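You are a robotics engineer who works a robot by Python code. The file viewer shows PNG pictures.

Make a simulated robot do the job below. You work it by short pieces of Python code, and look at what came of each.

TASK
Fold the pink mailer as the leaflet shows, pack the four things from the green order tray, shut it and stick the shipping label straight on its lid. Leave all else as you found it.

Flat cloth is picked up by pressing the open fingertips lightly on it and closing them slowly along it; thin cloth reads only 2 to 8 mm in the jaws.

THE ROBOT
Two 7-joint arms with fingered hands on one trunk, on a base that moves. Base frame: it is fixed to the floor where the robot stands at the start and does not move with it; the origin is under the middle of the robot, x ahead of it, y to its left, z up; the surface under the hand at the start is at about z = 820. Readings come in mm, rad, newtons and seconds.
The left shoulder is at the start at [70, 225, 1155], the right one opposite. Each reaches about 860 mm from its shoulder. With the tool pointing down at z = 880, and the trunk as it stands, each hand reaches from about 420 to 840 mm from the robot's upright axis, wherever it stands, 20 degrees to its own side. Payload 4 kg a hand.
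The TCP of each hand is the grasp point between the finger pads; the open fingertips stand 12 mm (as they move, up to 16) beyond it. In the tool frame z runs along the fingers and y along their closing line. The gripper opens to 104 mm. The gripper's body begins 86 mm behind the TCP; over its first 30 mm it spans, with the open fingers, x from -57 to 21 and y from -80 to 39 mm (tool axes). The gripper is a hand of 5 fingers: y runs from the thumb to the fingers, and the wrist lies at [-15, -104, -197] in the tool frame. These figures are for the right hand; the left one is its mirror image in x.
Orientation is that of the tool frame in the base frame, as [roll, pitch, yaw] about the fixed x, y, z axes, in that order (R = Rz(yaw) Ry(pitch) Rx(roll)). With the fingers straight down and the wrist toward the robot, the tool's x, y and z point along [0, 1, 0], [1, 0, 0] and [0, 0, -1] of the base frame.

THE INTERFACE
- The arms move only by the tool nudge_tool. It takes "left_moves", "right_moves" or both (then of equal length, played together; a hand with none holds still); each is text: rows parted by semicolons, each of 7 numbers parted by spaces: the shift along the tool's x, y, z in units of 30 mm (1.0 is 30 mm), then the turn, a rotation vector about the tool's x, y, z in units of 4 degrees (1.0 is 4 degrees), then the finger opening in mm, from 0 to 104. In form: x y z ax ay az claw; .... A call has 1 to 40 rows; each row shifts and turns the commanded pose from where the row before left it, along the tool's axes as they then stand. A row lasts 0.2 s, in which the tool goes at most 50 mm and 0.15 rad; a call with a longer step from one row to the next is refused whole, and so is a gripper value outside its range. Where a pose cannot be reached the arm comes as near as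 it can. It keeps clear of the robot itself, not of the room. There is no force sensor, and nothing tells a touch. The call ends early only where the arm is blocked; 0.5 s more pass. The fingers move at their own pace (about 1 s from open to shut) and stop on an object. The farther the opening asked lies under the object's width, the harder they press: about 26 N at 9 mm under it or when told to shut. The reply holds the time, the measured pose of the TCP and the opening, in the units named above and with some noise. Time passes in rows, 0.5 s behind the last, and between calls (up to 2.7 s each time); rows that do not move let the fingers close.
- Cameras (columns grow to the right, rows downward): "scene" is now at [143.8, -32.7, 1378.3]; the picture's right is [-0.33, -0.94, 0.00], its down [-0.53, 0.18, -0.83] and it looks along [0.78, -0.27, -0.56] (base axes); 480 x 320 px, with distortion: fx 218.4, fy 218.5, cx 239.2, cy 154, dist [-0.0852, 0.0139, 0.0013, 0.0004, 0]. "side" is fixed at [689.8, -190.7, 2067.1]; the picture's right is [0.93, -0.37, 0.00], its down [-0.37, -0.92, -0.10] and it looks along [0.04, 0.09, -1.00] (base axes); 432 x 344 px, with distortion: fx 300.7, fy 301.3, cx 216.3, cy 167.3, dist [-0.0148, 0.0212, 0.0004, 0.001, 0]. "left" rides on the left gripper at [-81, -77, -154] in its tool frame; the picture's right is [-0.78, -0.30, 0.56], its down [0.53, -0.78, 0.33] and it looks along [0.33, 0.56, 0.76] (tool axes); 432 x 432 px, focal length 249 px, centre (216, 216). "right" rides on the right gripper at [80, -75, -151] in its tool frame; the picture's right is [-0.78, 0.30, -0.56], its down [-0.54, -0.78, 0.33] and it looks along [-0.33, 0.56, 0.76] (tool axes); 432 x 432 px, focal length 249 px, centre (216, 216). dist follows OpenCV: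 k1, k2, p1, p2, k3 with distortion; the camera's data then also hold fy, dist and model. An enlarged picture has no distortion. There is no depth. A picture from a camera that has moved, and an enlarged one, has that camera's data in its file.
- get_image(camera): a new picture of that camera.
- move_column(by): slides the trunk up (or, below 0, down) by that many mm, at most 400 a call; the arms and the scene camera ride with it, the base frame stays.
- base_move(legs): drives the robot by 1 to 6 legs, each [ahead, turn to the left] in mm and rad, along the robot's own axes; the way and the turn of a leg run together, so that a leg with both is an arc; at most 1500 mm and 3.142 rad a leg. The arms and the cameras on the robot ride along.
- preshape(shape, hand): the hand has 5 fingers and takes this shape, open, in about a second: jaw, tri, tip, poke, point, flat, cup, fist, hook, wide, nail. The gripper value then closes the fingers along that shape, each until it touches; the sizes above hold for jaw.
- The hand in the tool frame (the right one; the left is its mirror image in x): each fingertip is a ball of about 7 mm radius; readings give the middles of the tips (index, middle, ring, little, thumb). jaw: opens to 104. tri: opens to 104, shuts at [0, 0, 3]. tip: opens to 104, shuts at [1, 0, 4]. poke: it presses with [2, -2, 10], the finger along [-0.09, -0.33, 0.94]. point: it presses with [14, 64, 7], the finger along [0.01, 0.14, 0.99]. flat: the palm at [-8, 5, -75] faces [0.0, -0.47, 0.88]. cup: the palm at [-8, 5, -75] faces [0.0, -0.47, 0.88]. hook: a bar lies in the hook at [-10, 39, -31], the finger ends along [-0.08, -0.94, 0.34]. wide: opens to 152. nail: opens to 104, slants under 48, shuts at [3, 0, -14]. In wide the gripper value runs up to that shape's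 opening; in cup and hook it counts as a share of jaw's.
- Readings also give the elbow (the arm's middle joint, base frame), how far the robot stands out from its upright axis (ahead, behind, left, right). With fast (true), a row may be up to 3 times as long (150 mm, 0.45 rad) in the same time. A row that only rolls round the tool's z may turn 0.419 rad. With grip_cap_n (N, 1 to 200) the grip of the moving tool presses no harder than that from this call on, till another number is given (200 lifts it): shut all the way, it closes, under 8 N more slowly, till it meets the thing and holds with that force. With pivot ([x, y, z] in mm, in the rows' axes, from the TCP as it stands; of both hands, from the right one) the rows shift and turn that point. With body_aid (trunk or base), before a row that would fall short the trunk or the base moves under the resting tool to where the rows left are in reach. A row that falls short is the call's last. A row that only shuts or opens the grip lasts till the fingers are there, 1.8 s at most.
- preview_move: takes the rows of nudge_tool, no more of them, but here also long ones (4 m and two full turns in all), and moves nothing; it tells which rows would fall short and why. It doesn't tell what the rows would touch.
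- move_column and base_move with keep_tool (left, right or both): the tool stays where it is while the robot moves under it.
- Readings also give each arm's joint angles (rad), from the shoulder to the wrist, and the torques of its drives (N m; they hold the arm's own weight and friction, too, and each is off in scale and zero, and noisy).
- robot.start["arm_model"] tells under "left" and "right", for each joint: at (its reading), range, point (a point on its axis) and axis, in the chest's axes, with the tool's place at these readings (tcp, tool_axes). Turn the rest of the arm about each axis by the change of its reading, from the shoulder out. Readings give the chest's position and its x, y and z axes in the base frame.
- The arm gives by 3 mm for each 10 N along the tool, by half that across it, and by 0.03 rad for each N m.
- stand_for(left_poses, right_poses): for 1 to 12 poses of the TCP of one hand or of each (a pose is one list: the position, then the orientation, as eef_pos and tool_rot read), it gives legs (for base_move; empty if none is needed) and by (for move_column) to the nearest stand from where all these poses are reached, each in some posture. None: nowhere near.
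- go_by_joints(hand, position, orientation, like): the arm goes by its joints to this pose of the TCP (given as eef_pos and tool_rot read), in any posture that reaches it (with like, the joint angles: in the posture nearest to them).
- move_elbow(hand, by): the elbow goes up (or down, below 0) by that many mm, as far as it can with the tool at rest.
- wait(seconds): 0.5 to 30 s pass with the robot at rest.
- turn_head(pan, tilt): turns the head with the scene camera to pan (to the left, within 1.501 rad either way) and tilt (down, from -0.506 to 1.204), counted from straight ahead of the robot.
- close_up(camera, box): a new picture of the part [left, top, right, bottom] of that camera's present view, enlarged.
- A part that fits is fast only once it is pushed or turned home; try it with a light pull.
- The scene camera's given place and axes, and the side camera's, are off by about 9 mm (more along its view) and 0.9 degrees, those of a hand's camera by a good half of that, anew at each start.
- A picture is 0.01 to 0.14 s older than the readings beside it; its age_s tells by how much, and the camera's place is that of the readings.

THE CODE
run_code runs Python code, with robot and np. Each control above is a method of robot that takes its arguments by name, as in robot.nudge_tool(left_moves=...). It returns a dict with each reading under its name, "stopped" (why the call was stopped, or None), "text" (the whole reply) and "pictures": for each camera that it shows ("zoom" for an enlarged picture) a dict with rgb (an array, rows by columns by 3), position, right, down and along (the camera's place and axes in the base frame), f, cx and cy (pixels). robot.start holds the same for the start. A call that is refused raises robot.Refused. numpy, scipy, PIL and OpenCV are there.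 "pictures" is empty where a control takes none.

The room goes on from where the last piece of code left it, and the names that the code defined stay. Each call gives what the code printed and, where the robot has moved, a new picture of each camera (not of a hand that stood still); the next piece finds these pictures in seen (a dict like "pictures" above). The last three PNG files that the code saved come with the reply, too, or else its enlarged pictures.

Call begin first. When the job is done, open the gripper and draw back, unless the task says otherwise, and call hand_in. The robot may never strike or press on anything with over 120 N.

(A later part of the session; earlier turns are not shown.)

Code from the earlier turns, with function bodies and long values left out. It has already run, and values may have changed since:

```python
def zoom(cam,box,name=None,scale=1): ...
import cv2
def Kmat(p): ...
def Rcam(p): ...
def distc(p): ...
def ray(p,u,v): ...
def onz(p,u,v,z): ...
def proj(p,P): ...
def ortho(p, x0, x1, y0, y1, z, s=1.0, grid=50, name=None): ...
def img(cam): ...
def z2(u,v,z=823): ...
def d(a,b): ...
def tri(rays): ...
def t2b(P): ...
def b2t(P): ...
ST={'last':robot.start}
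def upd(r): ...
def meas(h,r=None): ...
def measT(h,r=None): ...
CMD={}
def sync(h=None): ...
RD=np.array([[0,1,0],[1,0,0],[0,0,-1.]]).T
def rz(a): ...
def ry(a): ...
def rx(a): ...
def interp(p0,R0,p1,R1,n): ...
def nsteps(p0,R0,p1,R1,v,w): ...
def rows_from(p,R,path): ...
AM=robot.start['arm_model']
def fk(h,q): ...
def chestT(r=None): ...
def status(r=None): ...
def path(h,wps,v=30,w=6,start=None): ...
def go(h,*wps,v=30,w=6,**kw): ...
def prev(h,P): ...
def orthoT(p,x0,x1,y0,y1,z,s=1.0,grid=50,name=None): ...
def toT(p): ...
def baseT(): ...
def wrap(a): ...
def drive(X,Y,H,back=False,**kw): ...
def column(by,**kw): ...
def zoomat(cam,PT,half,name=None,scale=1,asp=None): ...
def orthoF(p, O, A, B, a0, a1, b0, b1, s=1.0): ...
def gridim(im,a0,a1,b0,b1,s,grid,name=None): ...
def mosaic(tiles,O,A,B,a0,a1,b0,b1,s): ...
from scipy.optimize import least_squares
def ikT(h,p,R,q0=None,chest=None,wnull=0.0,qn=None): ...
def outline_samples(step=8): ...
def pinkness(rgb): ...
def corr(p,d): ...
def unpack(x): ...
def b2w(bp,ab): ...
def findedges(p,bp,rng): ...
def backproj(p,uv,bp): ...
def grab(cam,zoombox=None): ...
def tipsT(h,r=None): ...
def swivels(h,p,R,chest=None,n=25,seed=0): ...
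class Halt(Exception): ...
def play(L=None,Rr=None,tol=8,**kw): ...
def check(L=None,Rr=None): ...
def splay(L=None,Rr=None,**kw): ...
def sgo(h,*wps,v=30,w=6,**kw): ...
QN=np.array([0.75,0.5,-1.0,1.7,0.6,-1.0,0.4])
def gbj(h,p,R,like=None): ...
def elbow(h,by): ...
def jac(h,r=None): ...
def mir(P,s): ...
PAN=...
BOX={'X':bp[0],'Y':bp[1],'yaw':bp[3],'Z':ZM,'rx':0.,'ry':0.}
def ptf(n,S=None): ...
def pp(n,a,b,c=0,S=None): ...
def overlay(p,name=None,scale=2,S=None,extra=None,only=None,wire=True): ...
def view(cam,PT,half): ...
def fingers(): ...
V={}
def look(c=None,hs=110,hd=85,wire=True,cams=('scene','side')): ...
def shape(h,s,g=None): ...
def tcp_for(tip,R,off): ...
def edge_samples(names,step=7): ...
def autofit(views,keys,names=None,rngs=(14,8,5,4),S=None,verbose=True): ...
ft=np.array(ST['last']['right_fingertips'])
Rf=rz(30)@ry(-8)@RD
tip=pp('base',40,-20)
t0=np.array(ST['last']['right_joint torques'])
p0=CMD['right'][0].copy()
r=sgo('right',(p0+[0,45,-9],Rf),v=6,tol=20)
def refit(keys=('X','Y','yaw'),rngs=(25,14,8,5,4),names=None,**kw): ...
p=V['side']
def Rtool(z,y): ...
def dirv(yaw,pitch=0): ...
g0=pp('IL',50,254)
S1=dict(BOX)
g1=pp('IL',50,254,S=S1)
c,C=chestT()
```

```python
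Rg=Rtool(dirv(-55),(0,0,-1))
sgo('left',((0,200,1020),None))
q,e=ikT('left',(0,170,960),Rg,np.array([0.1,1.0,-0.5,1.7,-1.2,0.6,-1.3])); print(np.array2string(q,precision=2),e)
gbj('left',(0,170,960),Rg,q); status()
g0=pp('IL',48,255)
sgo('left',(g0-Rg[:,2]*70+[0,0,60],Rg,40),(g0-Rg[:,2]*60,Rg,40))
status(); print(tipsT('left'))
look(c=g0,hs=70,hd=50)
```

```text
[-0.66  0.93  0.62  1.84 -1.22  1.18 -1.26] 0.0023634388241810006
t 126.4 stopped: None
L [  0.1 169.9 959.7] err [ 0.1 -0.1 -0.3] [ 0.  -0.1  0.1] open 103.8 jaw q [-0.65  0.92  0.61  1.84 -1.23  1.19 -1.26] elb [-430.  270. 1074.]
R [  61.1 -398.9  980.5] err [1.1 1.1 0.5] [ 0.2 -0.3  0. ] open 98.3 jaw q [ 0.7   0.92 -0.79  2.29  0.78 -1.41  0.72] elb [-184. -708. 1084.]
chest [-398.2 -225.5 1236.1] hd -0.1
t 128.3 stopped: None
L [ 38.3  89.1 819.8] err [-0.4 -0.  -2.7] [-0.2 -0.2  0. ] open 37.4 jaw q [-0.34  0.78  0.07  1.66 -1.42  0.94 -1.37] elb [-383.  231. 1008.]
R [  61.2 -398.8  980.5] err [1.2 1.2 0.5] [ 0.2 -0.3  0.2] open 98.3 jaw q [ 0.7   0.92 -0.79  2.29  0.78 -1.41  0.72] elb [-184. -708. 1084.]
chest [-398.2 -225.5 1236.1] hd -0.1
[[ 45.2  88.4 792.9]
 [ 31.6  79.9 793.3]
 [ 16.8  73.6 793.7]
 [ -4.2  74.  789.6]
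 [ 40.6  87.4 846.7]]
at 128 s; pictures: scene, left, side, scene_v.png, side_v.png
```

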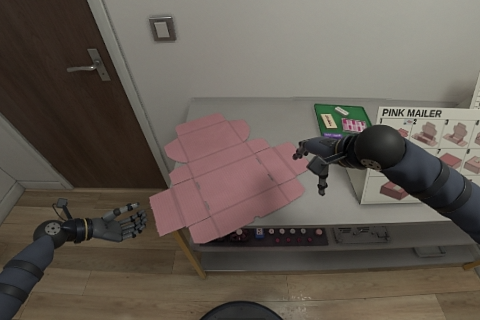

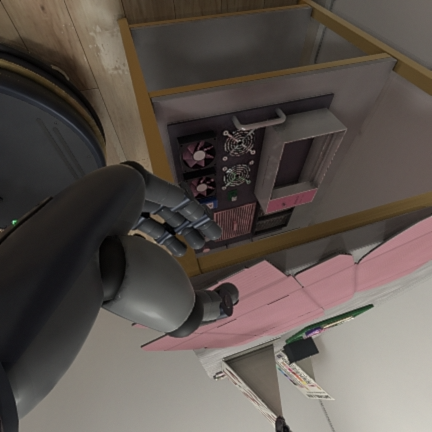

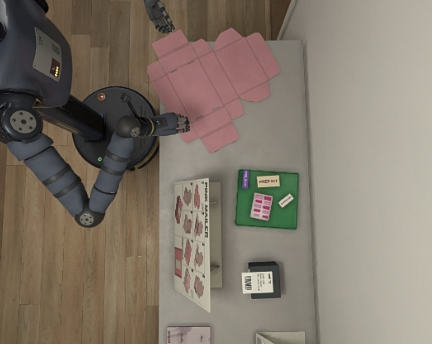

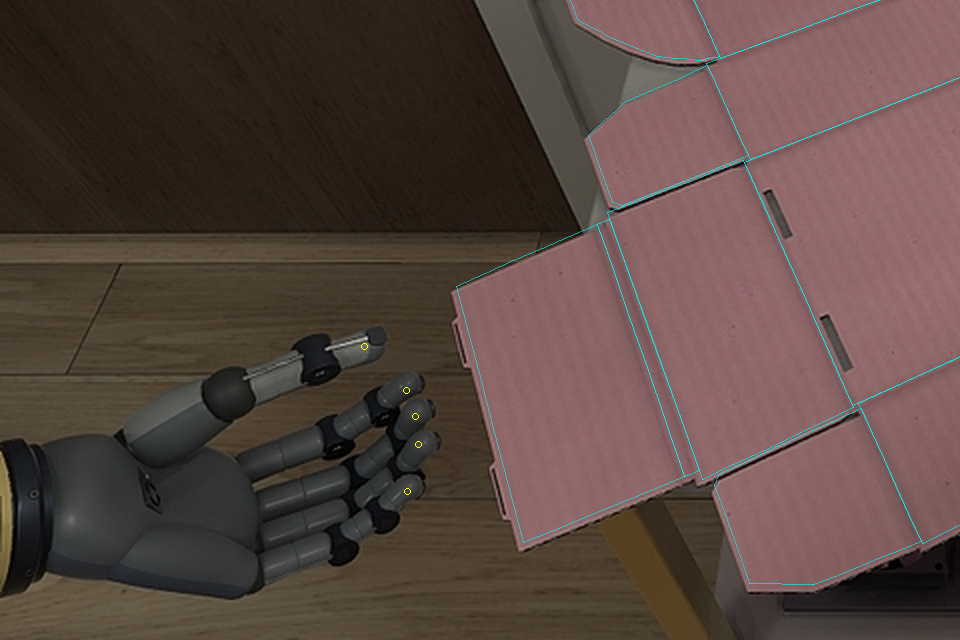

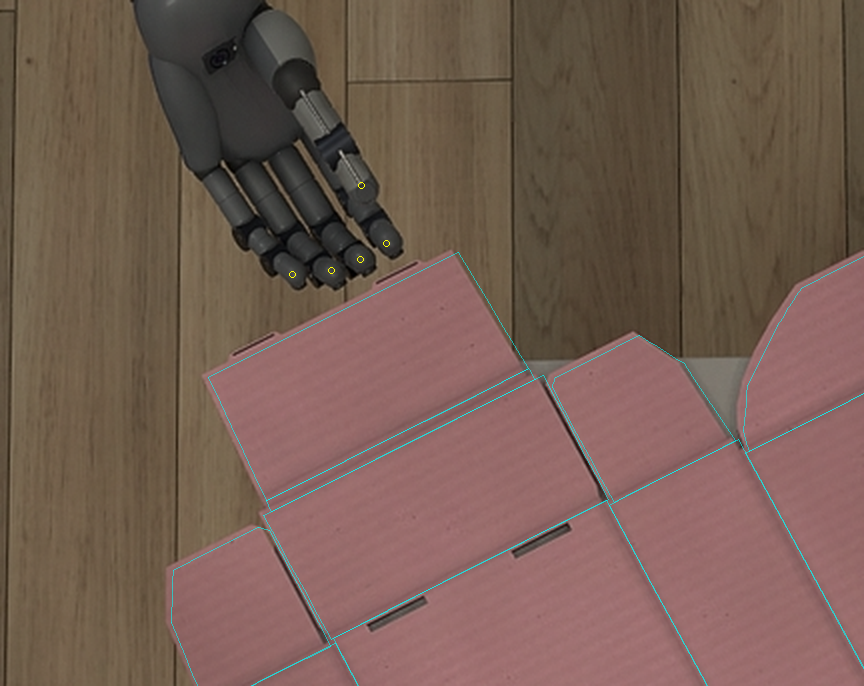

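```python
g0=pp('IL',48,256)
sgo('left',(g0,Rg,30),v=12)
r=go('left',(None,None,0),grip_cap_n=14); status(); print(tipsT('left'))
def carry(h,S0,S1,n):
    # rigid in-plane motion of the blank from S0 to S1, hand riding along
    p,R,g=CMD[h]; c0=np.array([S0['X'],S0['Y'],0]); out=[]
    for i in range(1,n+1):
        f=i/n; c=c0+f*(np.array([S1['X'],S1['Y'],0])-c0); Q=rz(f*(S1['yaw']-S0['yaw']))
        out.append((c+Q@(p-c0),Q@R,g))
    return out
Sh=dict(BOX); Sh.update(X=128,Y=-165,yaw=14)
splay(carry('left',BOX,Sh,10)); BOX.update(Sh)
status(); refit()
```

```text
t 131.8 stopped: None
L [ 70.5  42.6 821.9] err [-2.2  1.7 -0.6] [ 0.  -0.1  0.1] open 0.0 jaw q [-0.2   0.73 -0.07  1.68 -1.57  0.89 -1.22] elb [-357.  219.  988.]
R [  60.2 -398.3  980.7] err [0.2 1.7 0.7] [ 0.2 -0.3  0.2] open 98.3 jaw q [ 0.7   0.92 -0.79  2.29  0.78 -1.41  0.72] elb [-184. -708. 1084.]
chest [-398.3 -225.5 1235.9] hd -0.1
[[ 76.8  42.5 820.8]
 [ 63.7  33.5 820.2]
 [ 48.1  25.9 819.9]
 [ 28.6  27.6 820.1]
 [ 73.1  39.6 832.5]]
t 134.3 stopped: None
L [112.3  96.1 820.8] err [-0.3  1.1 -1.7] [ 0.   0.  -0.2] open 0.0 jaw q [ 0.14  0.76 -0.15  1.25 -1.41  1.24 -1.57] elb [-274.  223.  998.]
R [  60.4 -398.2  980.5] err [0.4 1.8 0.5] [ 0.2 -0.3  0.2] open 98.3 jaw q [ 0.7   0.92 -0.79  2.29  0.78 -1.41  0.72] elb [-184. -708. 1084.]
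chest [-398.1 -225.4 1235.9] hd -0.1
{'X': 133.1, 'Y': -161.9, 'yaw': 15.4} n [215, 225] med 0.55
at 134 s; pictures: scene, left, side, scene_v.png, side_v.png
```

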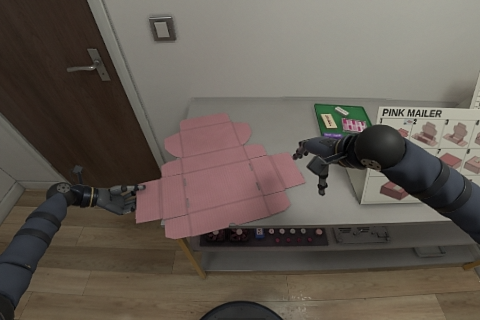

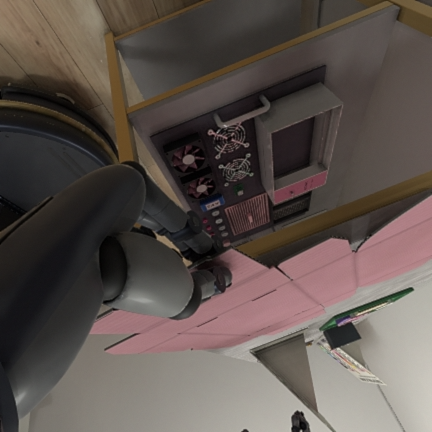

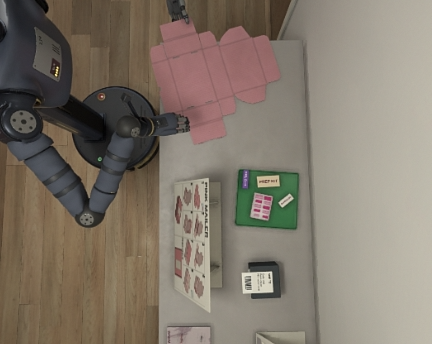

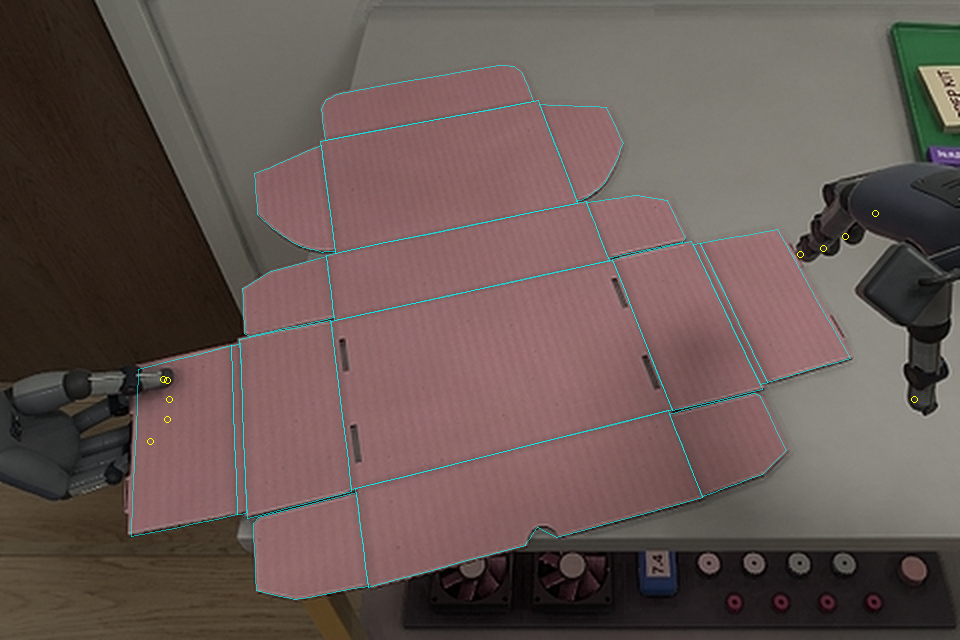

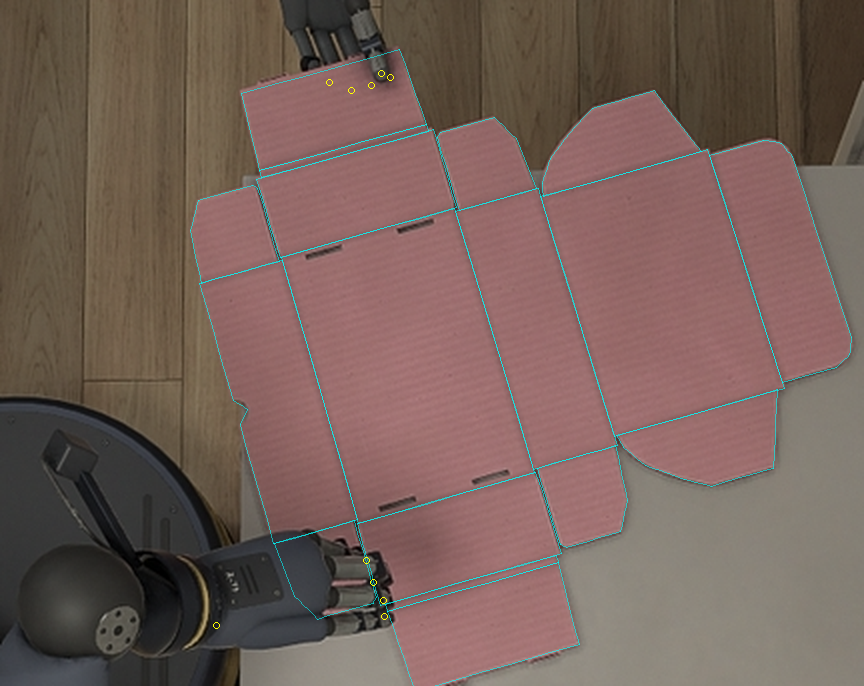

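```python
sgo('right',((40,-400,1050),None))
cl=[a.copy() if hasattr(a,'copy') else a for a in CMD['left']]
r=upd(robot.move_column(by=-90.,keep_tool='left')); sync(); status()
CMD['left'][2]=0
Sh=dict(BOX); Sh.update(X=98,Y=-86,yaw=-1)
splay(carry('left',BOX,Sh,12)); BOX.update(Sh)
status(); refit()
```

```text
t 137.3 stopped: None
L [112.5  96.2 821.7] err [0. 0. 0.] [0. 0. 0.] open 0.0 jaw q [ 0.11  0.88 -0.07  1.49 -1.37  1.28 -1.34] elb [-290.  251.  937.]
R [  41.3 -400.3  960.5] err [0. 0. 0.] [0. 0. 0.] open 98.3 jaw q [ 0.85  0.92 -0.69  2.38  0.96 -1.59  0.77] elb [-161. -709. 1018.]
chest [-398.4 -226.  1145.4] hd -0.1
t 140.2 stopped: None
L [151.8 165.2 820.4] err [ 0.5 -2.2 -1.3] [-0.1 -0.2  0.2] open 0.0 jaw q [ 0.7   0.79 -0.32  0.72 -1.44  1.73 -1.85] elb [-160.  228.  978.]
R [  41.4 -400.2  960.3] err [ 0.1  0.1 -0.2] [ 0.1 -0.1  0.1] open 98.3 jaw q [ 0.85  0.92 -0.69  2.38  0.96 -1.59  0.77] elb [-161. -709. 1018.]
chest [-398.4 -226.  1145.4] hd -0.1
{'X': 107.8, 'Y': -88.1, 'yaw': 1.0} n [147, 181] med 0.66
at 140 s; pictures: scene, right, left, side, scene_v.png, side_v.png
```

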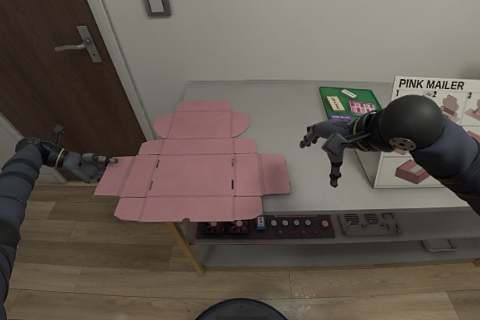

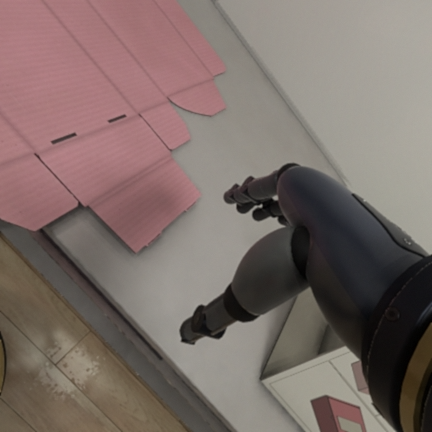

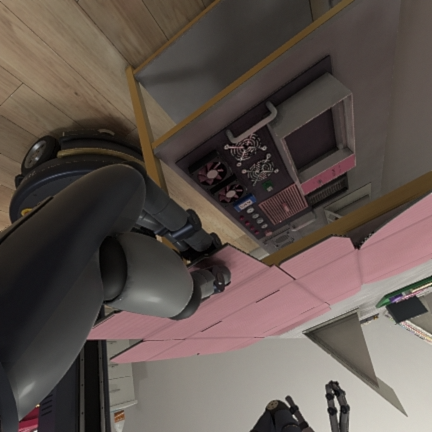

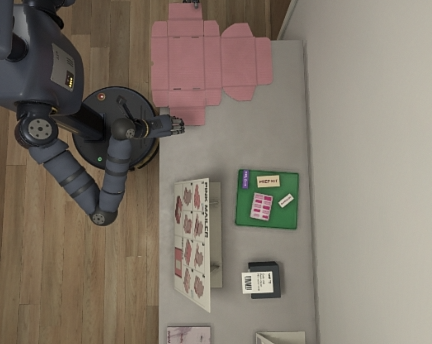

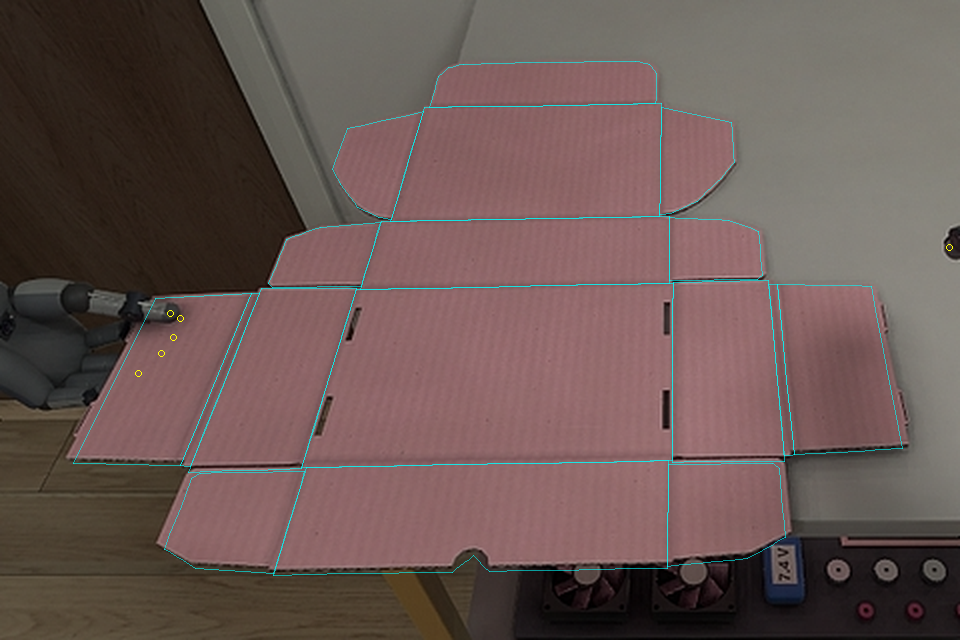

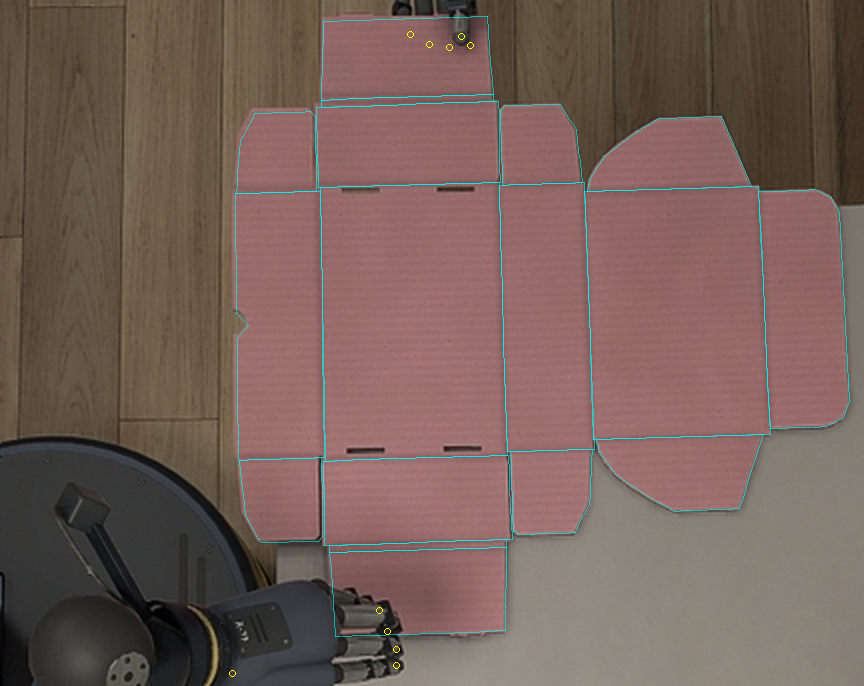

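```python
go('left',(None,None,34))
p,R,g=CMD['left']
sgo('left',(p+[-50,45,0],None),(p+[-120,90,60],None),v=15)
refit(rngs=(8,5,4))
def rodr(a,t):
    K=np.array([[0,-a[2],a[1]],[a[2],0,-a[0]],[-a[1],a[0],0]]); return np.eye(3)+np.sin(t)*K+(1-np.cos(t))*K@K
AMc={h:(np.array(AM[h]['point']),np.array([np.array(a)/np.linalg.norm(a) for a in AM[h]['axis']]),np.array(AM[h]['at']),np.array(AM[h]['tcp']),np.array(AM[h]['tool_axes']).T,np.array(AM[h]['range'])) for h in AM}
def fk(h,q):
    P,A,at,tcp,ta,_=AMc[h]; R=np.eye(3); t=np.zeros(3); pts=np.zeros((7,3)); axs=np.zeros((7,3))
    for i in range(7):
        pts[i]=R@P[i]+t; axs[i]=R@A[i]; Ri=rodr(A[i],q[i]-at[i]); t=R@(P[i]-Ri@P[i])+t; R=R@Ri
    return R@tcp+t,R@ta,pts,axs
def logR(R):
    v=np.array([R[2,1]-R[1,2],R[0,2]-R[2,0],R[1,0]-R[0,1]])/2; s=np.linalg.norm(v); return v*(np.arctan2(s,(np.trace(R)-1)/2)/s if s>1e-9 else 1)
def qik(h,p,R,q0,chest,iters=30,null=0.25):
    c,C=chest; pc=C.T@(np.array(p,float)-c); Rc=C.T@R; rg=AMc[h][5].copy(); rg[1,0]=0.0
    q=np.array(q0,float)
    for it in range(iters):
        t,Q,pts,axs=fk(h,q); e=np.r_[(pc-t)/300,logR(Rc@Q.T)]
        J=np.r_[np.cross(axs,t-pts).T/300,axs.T]; Ji=J.T@np.linalg.inv(J@J.T+1e-3*np.eye(6))
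        gq=np.exp(-(q-rg[:,0])/0.3)-np.exp(-(rg[:,1]-q)/0.3)
        dq=Ji@e+(np.eye(7)-Ji@J)@gq*(null if it<iters-5 else 0); m=np.abs(dq).max()
        q=np.clip(q+dq*min(1,0.4/max(m,1e-9)),rg[:,0],rg[:,1])
    t,Q,pts,axs=fk(h,q); err=np.linalg.norm(np.r_[pc-t,logR(Rc@Q.T)*300])
    return q,(min((q-rg[:,0]).min(),(rg[:,1]-q).min()) if err<2 else -err/100),c+pts@C.T
QS=[QN,np.array([0.1,0.8,-0.1,1.5,-1.4,1.2,-1.3])]
def seqmargin(h,poses,chest,seeds=None):
    best=(-9,None)
    for s in (seeds or QS):
        q=s; ms=[]; qs=[]
        for i,(p,R) in enumerate(poses):
            q,m,pts=qik(h,p,R,q,chest,iters=25 if i==0 else 14); ms.append(m); qs.append(q)
        if min(ms)>best[0]: best=(min(ms),qs,ms)
    return best
FT={'right':np.array([[11.1,94.8,-23.8],[-10.9,103.5,-16.7],[-32.3,93.9,-20],[-52.4,70.6,-30.2],[49.2,51.1,-43.7]])}
FT['left']=FT['right']*[-1,1,1]
fF=np.array([0,.883,.47]); nF=np.array([0,-.47,.883])
def Rflat(f,n):
    f=np.array(f,float);f/=np.linalg.norm(f);n=np.array(n,float);n-=f*(n@f);n/=np.linalg.norm(n)
    return np.c_[np.cross(f,n),f,n]@np.c_[np.cross(fF,nF),fF,nF].T
def backpose(th,b=104,a=143,psi=10,tilt=8,gap=8,lag=0):
    S=dict(BOX); S['B']=th; R,t=ptf('B',S); tip=R@np.array([a,b,-gap])+t
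    S['B']=th-lag; R,t=ptf('B',S)
    Rt=R@Rflat(dirv(-90+psi,-tilt),(0,0,1)); return tcp_for(tip,Rt,FT['left'][1]),Rt
def holdflat(h,a,b,yaw,z=830,tilt=0):
    R=rz(BOX['yaw']+yaw)@ry(-tilt)@RD; t=pp('base',a,b); t[2]=z; return tcp_for(t,R,FT[h][1]),R
def frontpose(th,b=0,r=62,yaw=0,tilt=18):
    S=dict(BOX); S['F']=th; tip=pp('F',-77-r,b,-8.5,S); R=rz(BOX['yaw']+yaw)@ry(-tilt)@RD; return tcp_for(tip,R,FT['right'][1]),R
Lp=[backpose(0),backpose(45,80),backpose(90,80),backpose(130,80,lag=10)]
Rp=[holdflat('right',40,40,-10),frontpose(0,20,yaw=-15),frontpose(120,20,yaw=-15,tilt=0)]
res=[]
for X,Y,H in [(-400,0,-15),(-400,100,-25),(-350,200,-35),(-400,200,-35),(-300,280,-45),(-380,300,-40),(-450,150,-25),(-250,350,-55)]:
    for Z in (1100,1200):
        ch=(np.array([X,Y,Z],float),rz(H)); l=seqmargin('left',Lp,ch); rr=seqmargin('right',Rp,ch,[QN])
        print(X,Y,H,Z,np.array2string(np.array(l[2]),precision=2),np.array2string(np.array(rr[2]),precision=2))
```

```text
{'X': 106.7, 'Y': -88.7, 'yaw': 1.0} n [196, 248] med 0.5
-400 0 -15 1100 [ 0.42 -0.13 -1.   -1.87] [ 0.09 -0.52 -0.68]
-400 0 -15 1200 [-0.44 -0.66 -0.41  0.16] [0.1  0.25 0.03]
-400 100 -25 1100 [0.3  0.23 0.21 0.41] [0.2  0.09 0.11]
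-400 100 -25 1200 [-0.11 -0.29  0.01  0.34] [0.2  0.36 0.21]
-350 200 -35 1100 [0.24 0.34 0.48 0.64] [ 0.34 -0.14  0.13]
-350 200 -35 1200 [0.2  0.24 0.36 0.6 ] [0.33 0.27 0.24]
-400 200 -35 1100 [0.26 0.34 0.37 0.54] [0.26 0.09 0.31]
-400 200 -35 1200 [ 0.24 -0.25  0.2   0.5 ] [0.24 0.36 0.4 ]
-300 280 -45 1100 [0.6  0.52 0.22 0.14] [0.42 0.   0.15]
-300 280 -45 1200 [0.45 0.45 0.27 0.23] [0.41 0.29 0.25]
-380 300 -40 1100 [0.19 0.28 0.45 0.59] [0.38 0.15 0.37]
-380 300 -40 1200 [ 0.15 -0.14  0.35  0.49] [0.35 0.41 0.46]
-450 150 -25 1100 [ 0.25 -0.18  0.07  0.34] [0.26 0.14 0.3 ]
-450 150 -25 1200 [-0.54 -0.84 -0.5   0.25] [0.24 0.41 0.39]
-250 350 -55 1100 [0.53 0.66 0.33 0.25] [0.45 0.14 0.26]
-250 350 -55 1200 [0.42 0.55 0.36 0.34] [0.43 0.4  0.35]
at 144 s; pictures: scene, left, side, scene_v.png, side_v.png
```

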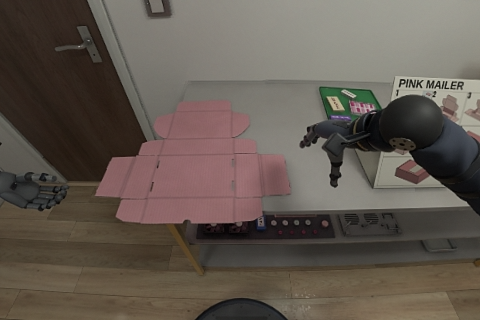

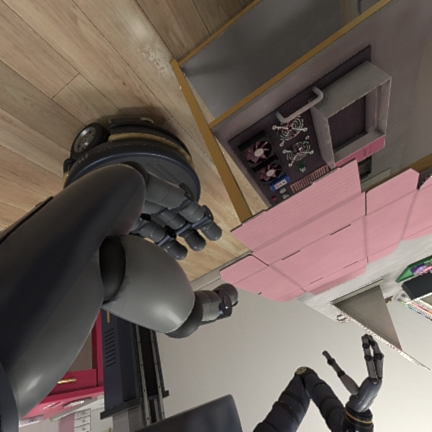

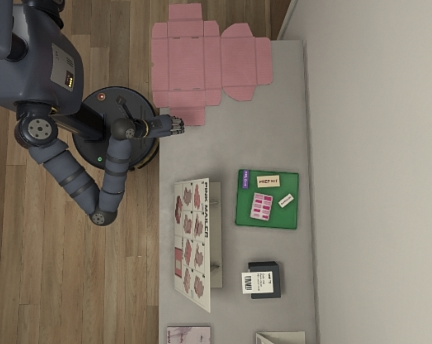

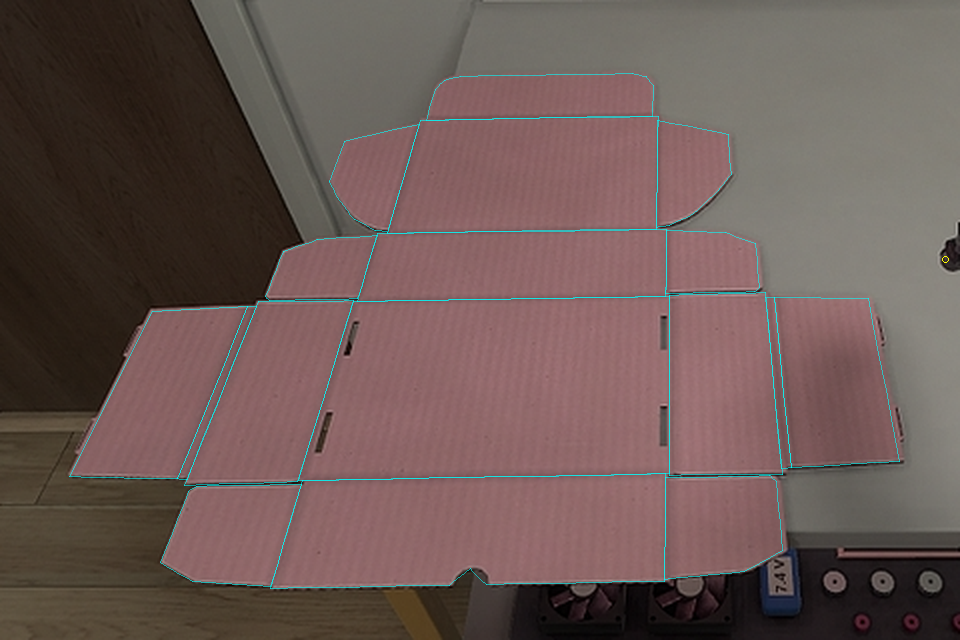

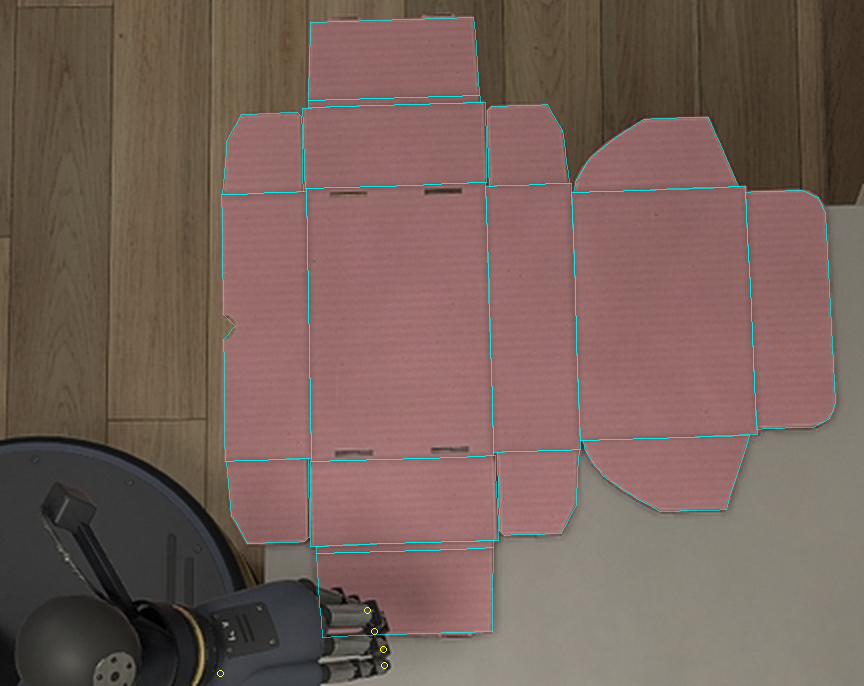

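```python
column(110)
sgo('left',((-30,170,1010),None))
drive(-300,340,-48)
upd(robot.turn_head(pan=0.0,tilt=0.85))
status()
refit(rngs=(8,5,4))
```

```text
base [-300.6  338.3  -50. ] None
t 160.6 stopped: None
L [ 238.4  312.7 1010. ] err [-0.1  0.3  0.1] [-0.   0.  -0.1] open 33.6 jaw q [-0.43  1.13  0.45  1.6  -1.05  1.61 -1.62] elb [ 119.  654. 1128.]
R [-152.9 -111.1 1070.1] err [-0.1  0.4  0.2] [0. 0. 0.] open 98.3 jaw q [ 0.85  0.92 -0.7   2.38  0.96 -1.59  0.77] elb [-519. -155. 1130.]
chest [-303.4  336.6 1255.2] hd -50.0
{'X': 106.0, 'Y': -89.5, 'yaw': 1.0} n [201, 247] med 0.42
at 161 s; pictures: scene, right, left, side, scene_v.png, side_v.png
```

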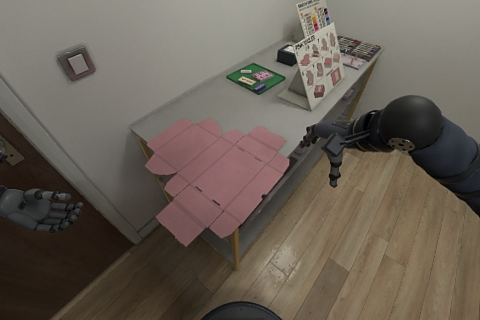

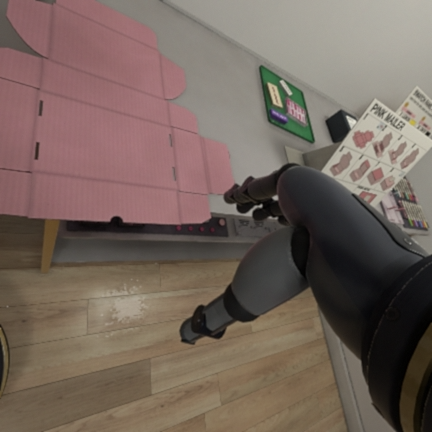

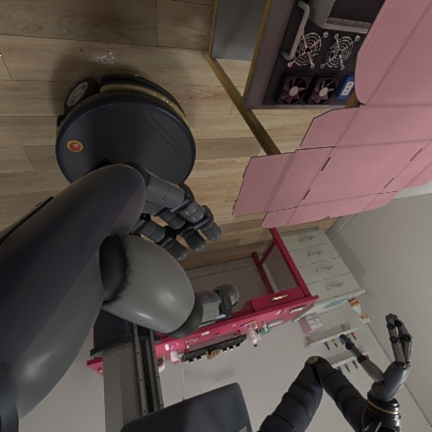

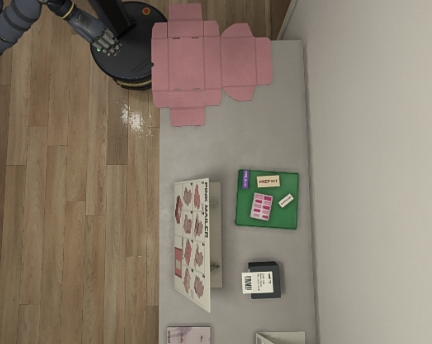

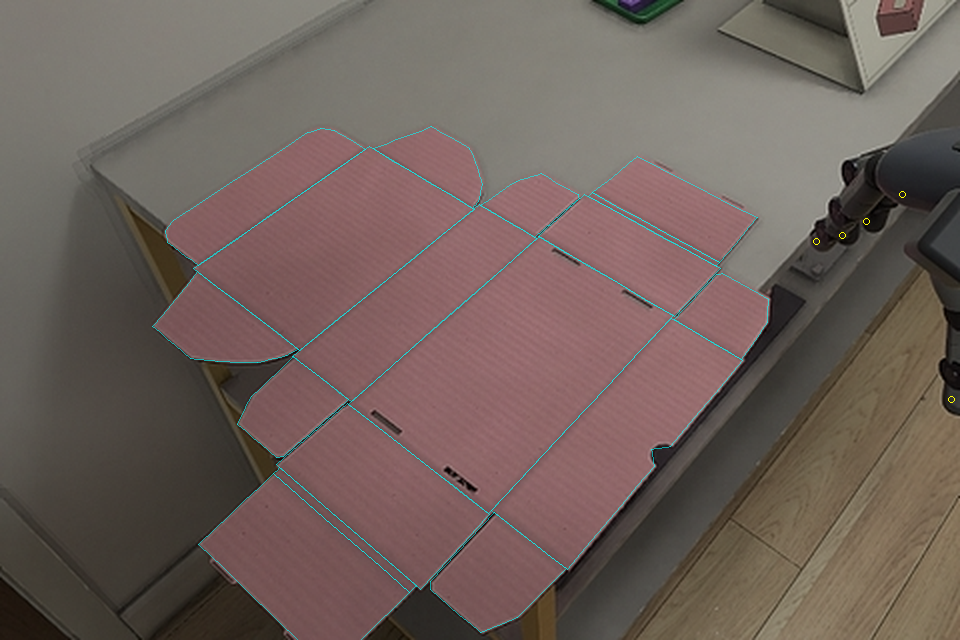

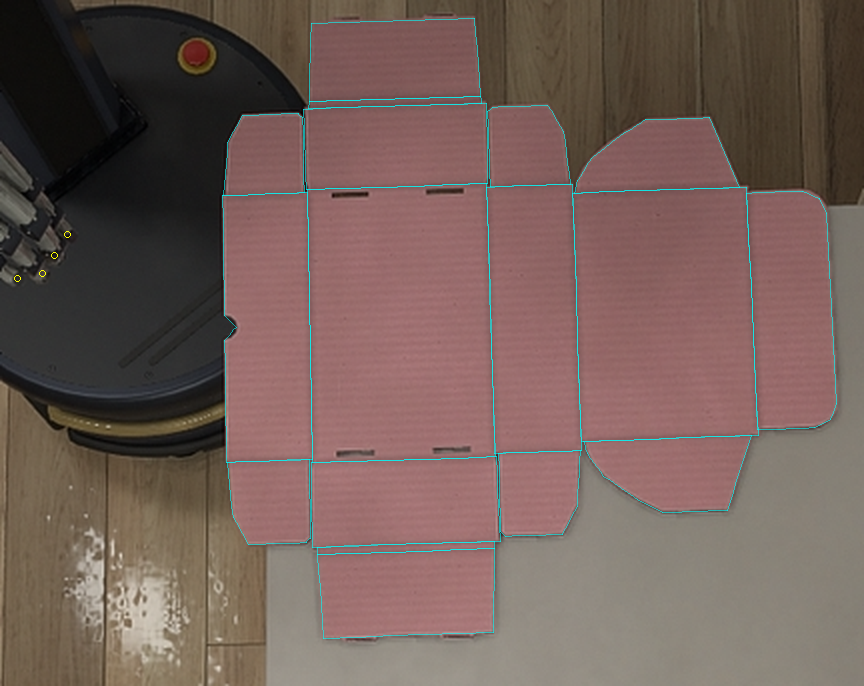

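```python
column(-75)
shape('left','flat'); shape('right','flat')
print(ST['last']['left_fingertips'],ST['last']['right_fingertips'])
p,R=holdflat('right',40,35,-10,z=870)
sgo('right',(p+[-60,0,70],R),(p,R))
p,R=backpose(0,b=215,gap=26)
sgo('left',(p+[0,30,80],R),(p,R))
status(); print(tipsT('left'))
p,R=holdflat('right',40,35,-10,z=822); tR0=np.array(ST['last']['right_joint torques'])
sgo('right',(p,R),v=12,tol=15); print(tipsT('right'),ST['last']['right_joint torques']-tR0)
p,R=backpose(0,b=107,gap=22)
sgo('left',(p,R),v=15)
status(); print(tipsT('left'))
look(c=pp('base',100,80),hs=100,hd=80)
```

```text
[[-11.4, 95.8, -24.7], [9.0, 106.0, -19.0], [33.0, 97.7, -24.7], [54.5, 77.1, -36.0], [-43.0, 55.7, -47.5]] [[10.9, 92.1, -19.2], [-11.5, 103.6, -17.1], [-32.0, 93.8, -20.4], [-54.5, 73.2, -32.4], [48.6, 50.5, -44.4]]
t 170.5 stopped: None
L [236.4 221.4 846.1] err [-2.   1.5 -1.5] [-0.3 -0.  -0.1] open 95.9 flat q [-0.14  0.21  0.29  1.14 -0.46  1.38 -2.36] elb [-46. 496. 858.]
R [ 42.4 -26.7 850.9] err [-2.5  0.2 -2.4] [ 0.1  0.2 -0.2] open 0.0 flat q [ 0.82  0.35 -1.09  1.82  0.62 -1.28  0.48] elb [-356. -107.  977.]
chest [-302.3  336.  1180.6] hd -50.0
[[263.2 143.3 790.5]
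 [245.3 128.1 792.4]
 [219.9 133.1 789.8]
 [194.4 151.8 786.1]
 [284.5 191.6 782.9]]
[[139.3 -31.2 832.5]
 [146.3 -56.5 830. ]
 [133.1 -75.7 831.2]
 [106.1 -93.2 840. ]
 [103.9   2.5 854.4]] [-2.   0.7 -1.2 -0.1  0.  -0.3  0.1]
t 173.8 stopped: None
L [238.4 113.7 850.8] err [-2.   1.8 -0.8] [-0.3 -0.1 -0.1] open 95.9 flat q [ 0.06  0.12  0.2   1.03 -0.54  1.27 -2.43] elb [-29. 428. 857.]
R [ 44.4 -28.3 807.3] err [-0.5 -1.4  2. ] [-0.2 -1.   0.1] open 0.0 flat q [ 0.75  0.36 -1.12  1.76  0.55 -1.16  0.46] elb [-363.  -95.  957.]
chest [-302.   337.4 1179.7] hd -49.9
[[265.   35.5 795.2]
 [246.4  20.4 796.5]
 [221.8  25.3 794.6]
 [196.3  44.  790.9]
 [286.4  83.8 787.6]]
at 174 s; pictures: scene, right, left, side, scene_v.png, side_v.png
```

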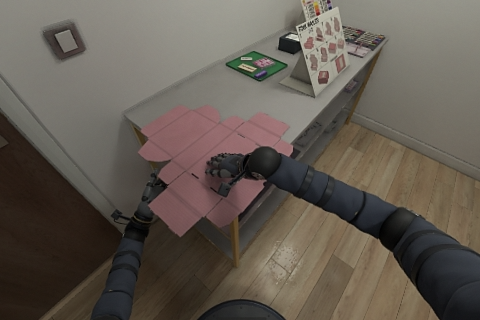

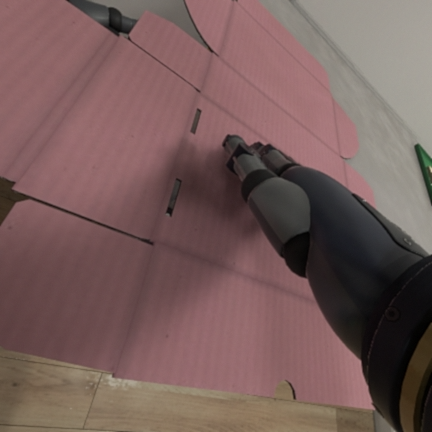

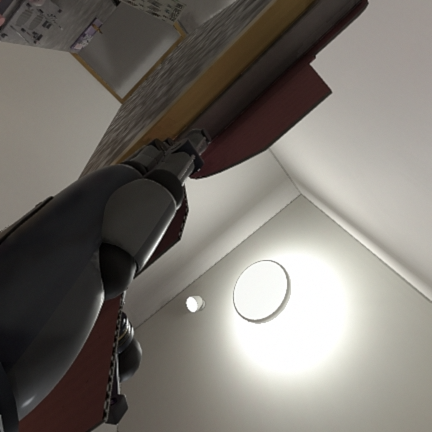

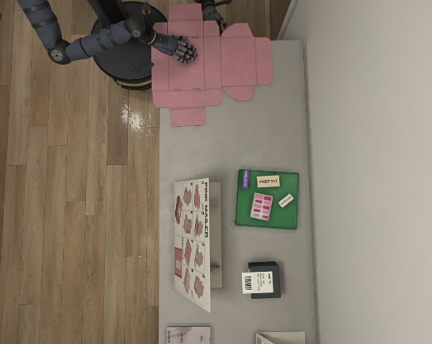

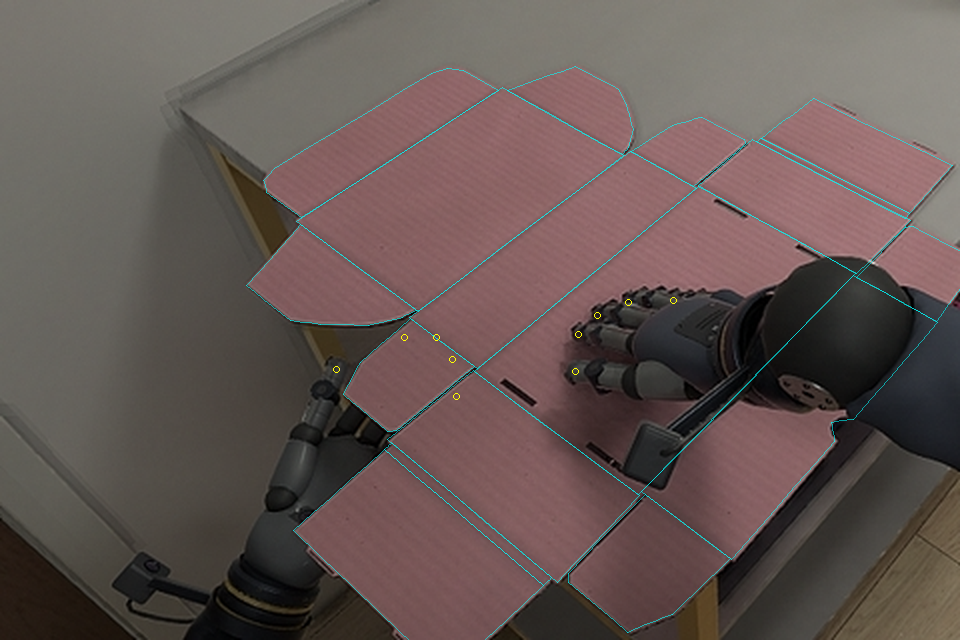

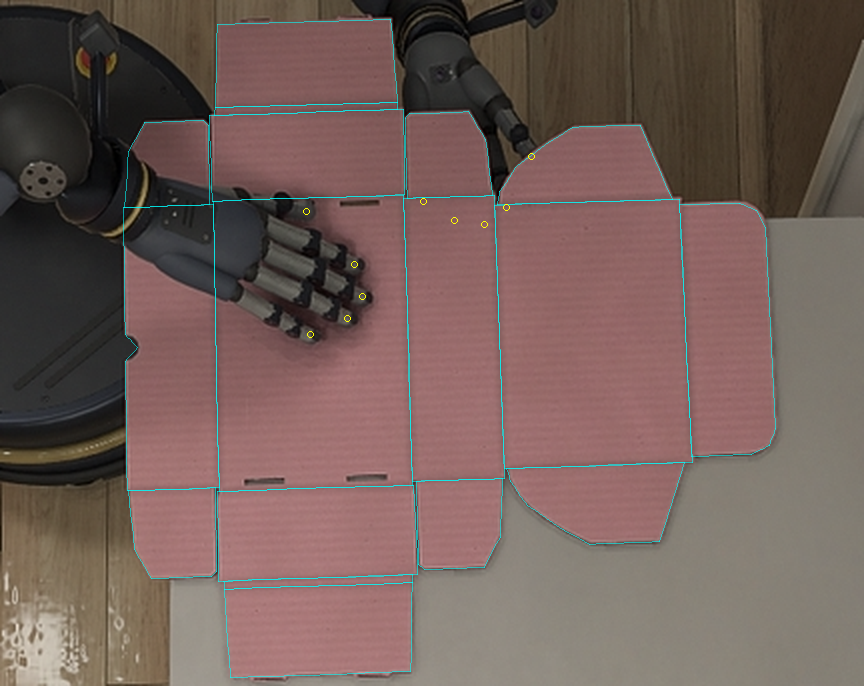

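```python
FT['left']=np.array([[-11.4,95.8,-24.7],[9.0,106.0,-19.0],[33.0,97.7,-24.7],[54.5,77.1,-36.0],[-43.0,55.7,-47.5]])
p,R=holdflat('right',40,35,-10,z=817); sgo('right',(p,R),v=5,tol=15)
def bpz(th,b,**k): return backpose(th,b,psi=0,**k)
P=path('left',[bpz(0,107,gap=22),bpz(0,107),bpz(8,107),bpz(16,105),bpz(24,95),bpz(35,85)],v=6,w=3)
tL0=np.array(ST['last']['left_joint torques'])
splay(P); status(); print(tipsT('left'),tipsT('right'))
BOX['B']=35
refit(keys=('X','Y','yaw','B','LID'),c=pp('base',100,0,50),hs=120,hd=90)
```

```text
t 178.9 stopped: None
L [215.7  91.8 901.2] err [ 0.9  1.3 -2.1] [1.  0.1 0.6] open 95.9 flat q [ 0.2   0.3   0.09  1.04 -0.76  1.43 -2.65] elb [ 46. 432. 878.]
R [ 44.8 -30.5 804. ] err [-0.1 -3.6  3.7] [-0.4 -2.1 -0.5] open 0.0 flat q [ 0.74  0.36 -1.12  1.76  0.52 -1.14  0.47] elb [-366.  -92.  950.]
chest [-304.   336.4 1180.5] hd -50.0
[[259.4  12.2 860.9]
 [240.9   0.8 848.4]
 [223.4   9.8 834.5]
 [207.2  32.8 819.6]
 [287.1  56.1 872.4]] [[141.4 -34.3 832.5]
 [147.3 -60.3 827.8]
 [135.  -78.8 831.5]
 [105.7 -94.9 838.3]
 [105.6  -0.3 853.2]]
{'X': 103.1, 'Y': -93.1, 'yaw': -1.2, 'B': 33.3, 'LID': -2.9} n [186, 230] med 0.41
at 179 s; pictures: scene, left, side, scene_v.png, side_v.png
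```

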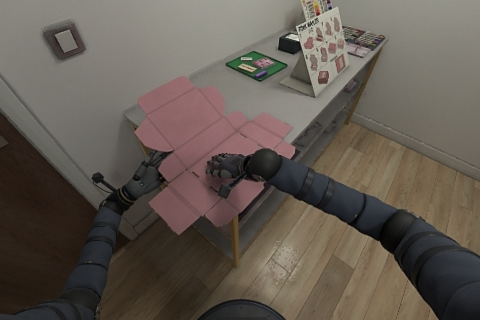

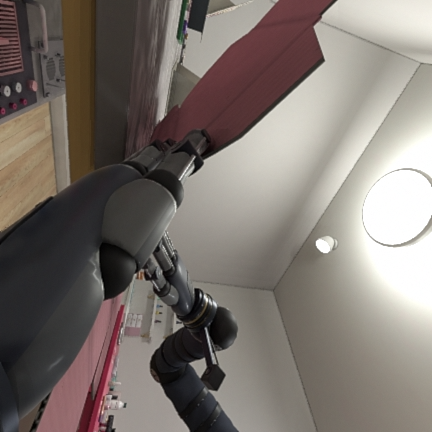

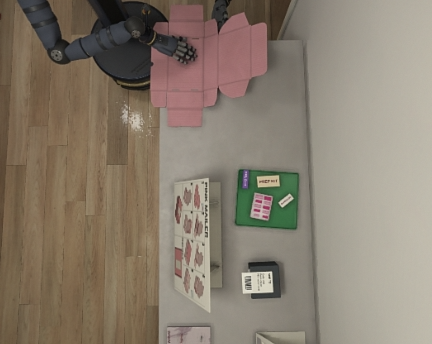

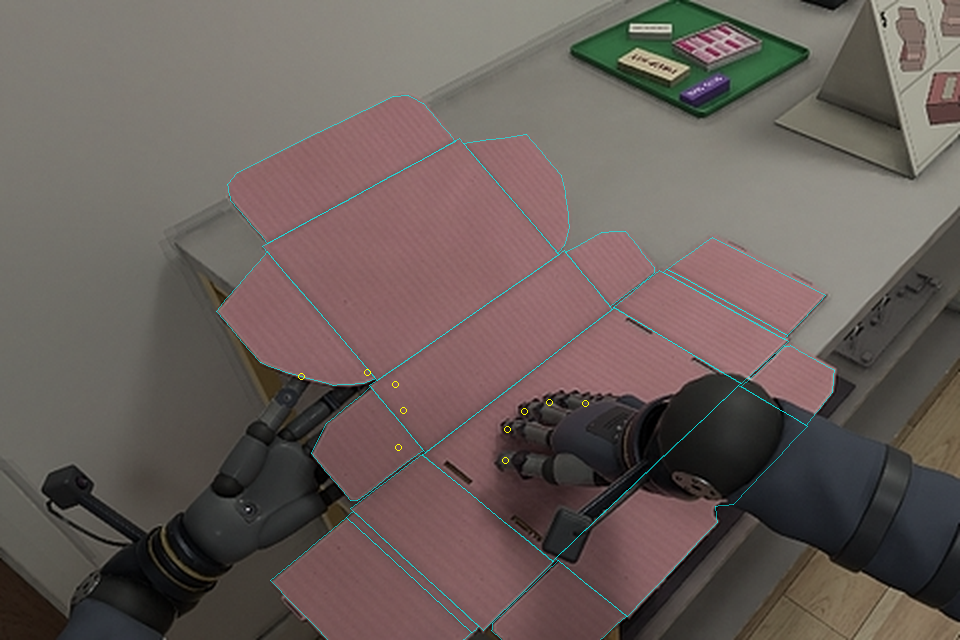

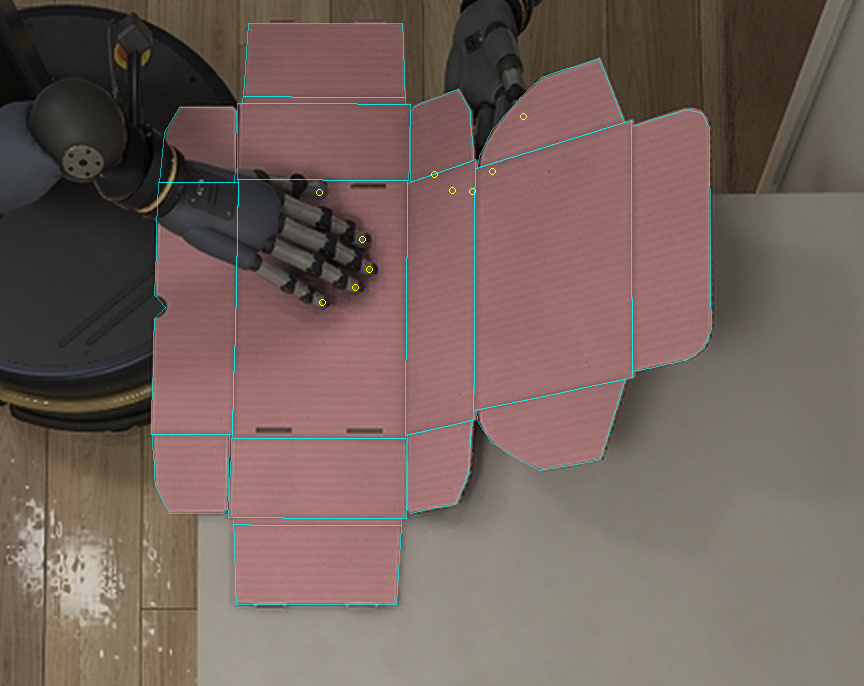

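```python
P=path('left',[bpz(t,84) for t in range(40,96,5)],v=8,w=4)
splay(P); status()
BOX['B']=93
refit(keys=('X','Y','yaw','B','LID'),c=pp('base',60,0,110),hs=130,hd=90)
P=path('left',[bpz(t,84) for t in range(90,49,-5)],v=8,w=4)
splay(P); robot.wait(seconds=1)
look(c=pp('base',60,0,110),hs=130,hd=90)
def scanfit(key,vals,keys,names=None,views=None):
    views=views or [V['scene'],V['side']]; best=None
    for v in vals:
        S=dict(BOX); S[key]=v; sc=silscore(views,S,names)
        if best is None or sc>best[0]: best=(sc,v)
    BOX[key]=best[1]; autofit(views,list(keys),names)
    for k in ('scene','side'): overlay(V[k],k+'_v.png',extra=fingers())
def silscore(views,S,names=None):
    tot=0
    for p in views:
        if 'pk' not in p: p['pk']=pinkness(p['rgb'])
        m=np.zeros(p['pk'].shape,np.uint8)
        for n in PAN:
            R,t=ptf(n,S); P=np.array([(a,b,0) for a,b in PAN[n][3]],float)@R.T+t
            cv2.fillPoly(m,[np.round(proj(p,P)*8).astype(np.int32)],1,shift=3)
        w=np.where(p['pk']>0.12,1.0,-0.6); tot+=(w*m).sum()
    return tot
scanfit('B',range(40,100,3),('X','Y','yaw','B','LID'))
```

```text
Traceback (most recent call last):
  File "code35", line 3, in <module>
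    splay(P); status()
    ~~~~~^^^
  File "code20", line 27, in splay
    check(L,Rr); return play(L,Rr,**kw)
    ~~~~~^^^^^^
  File "code20", line 25, in check
    if 'every row' not in t: raise Halt('NOT MOVED '+t.split('\n')[0][:400])
                             ^^^^^^^^^^^^^^^^^^^^^^^^^^^^^^^^^^^^^^^^^^^^^^^
Halt: NOT MOVED left hand would fall short: row 23, 24 (row 23: joint 7 at its end (1 is at the shoulder); short by 3.0 mm and 0.035 rad; another posture of the arm reaches the last pose; with body_aid the robot looks for a place from which the rows are in reach)
at 179 s; pictures: scene, side
```

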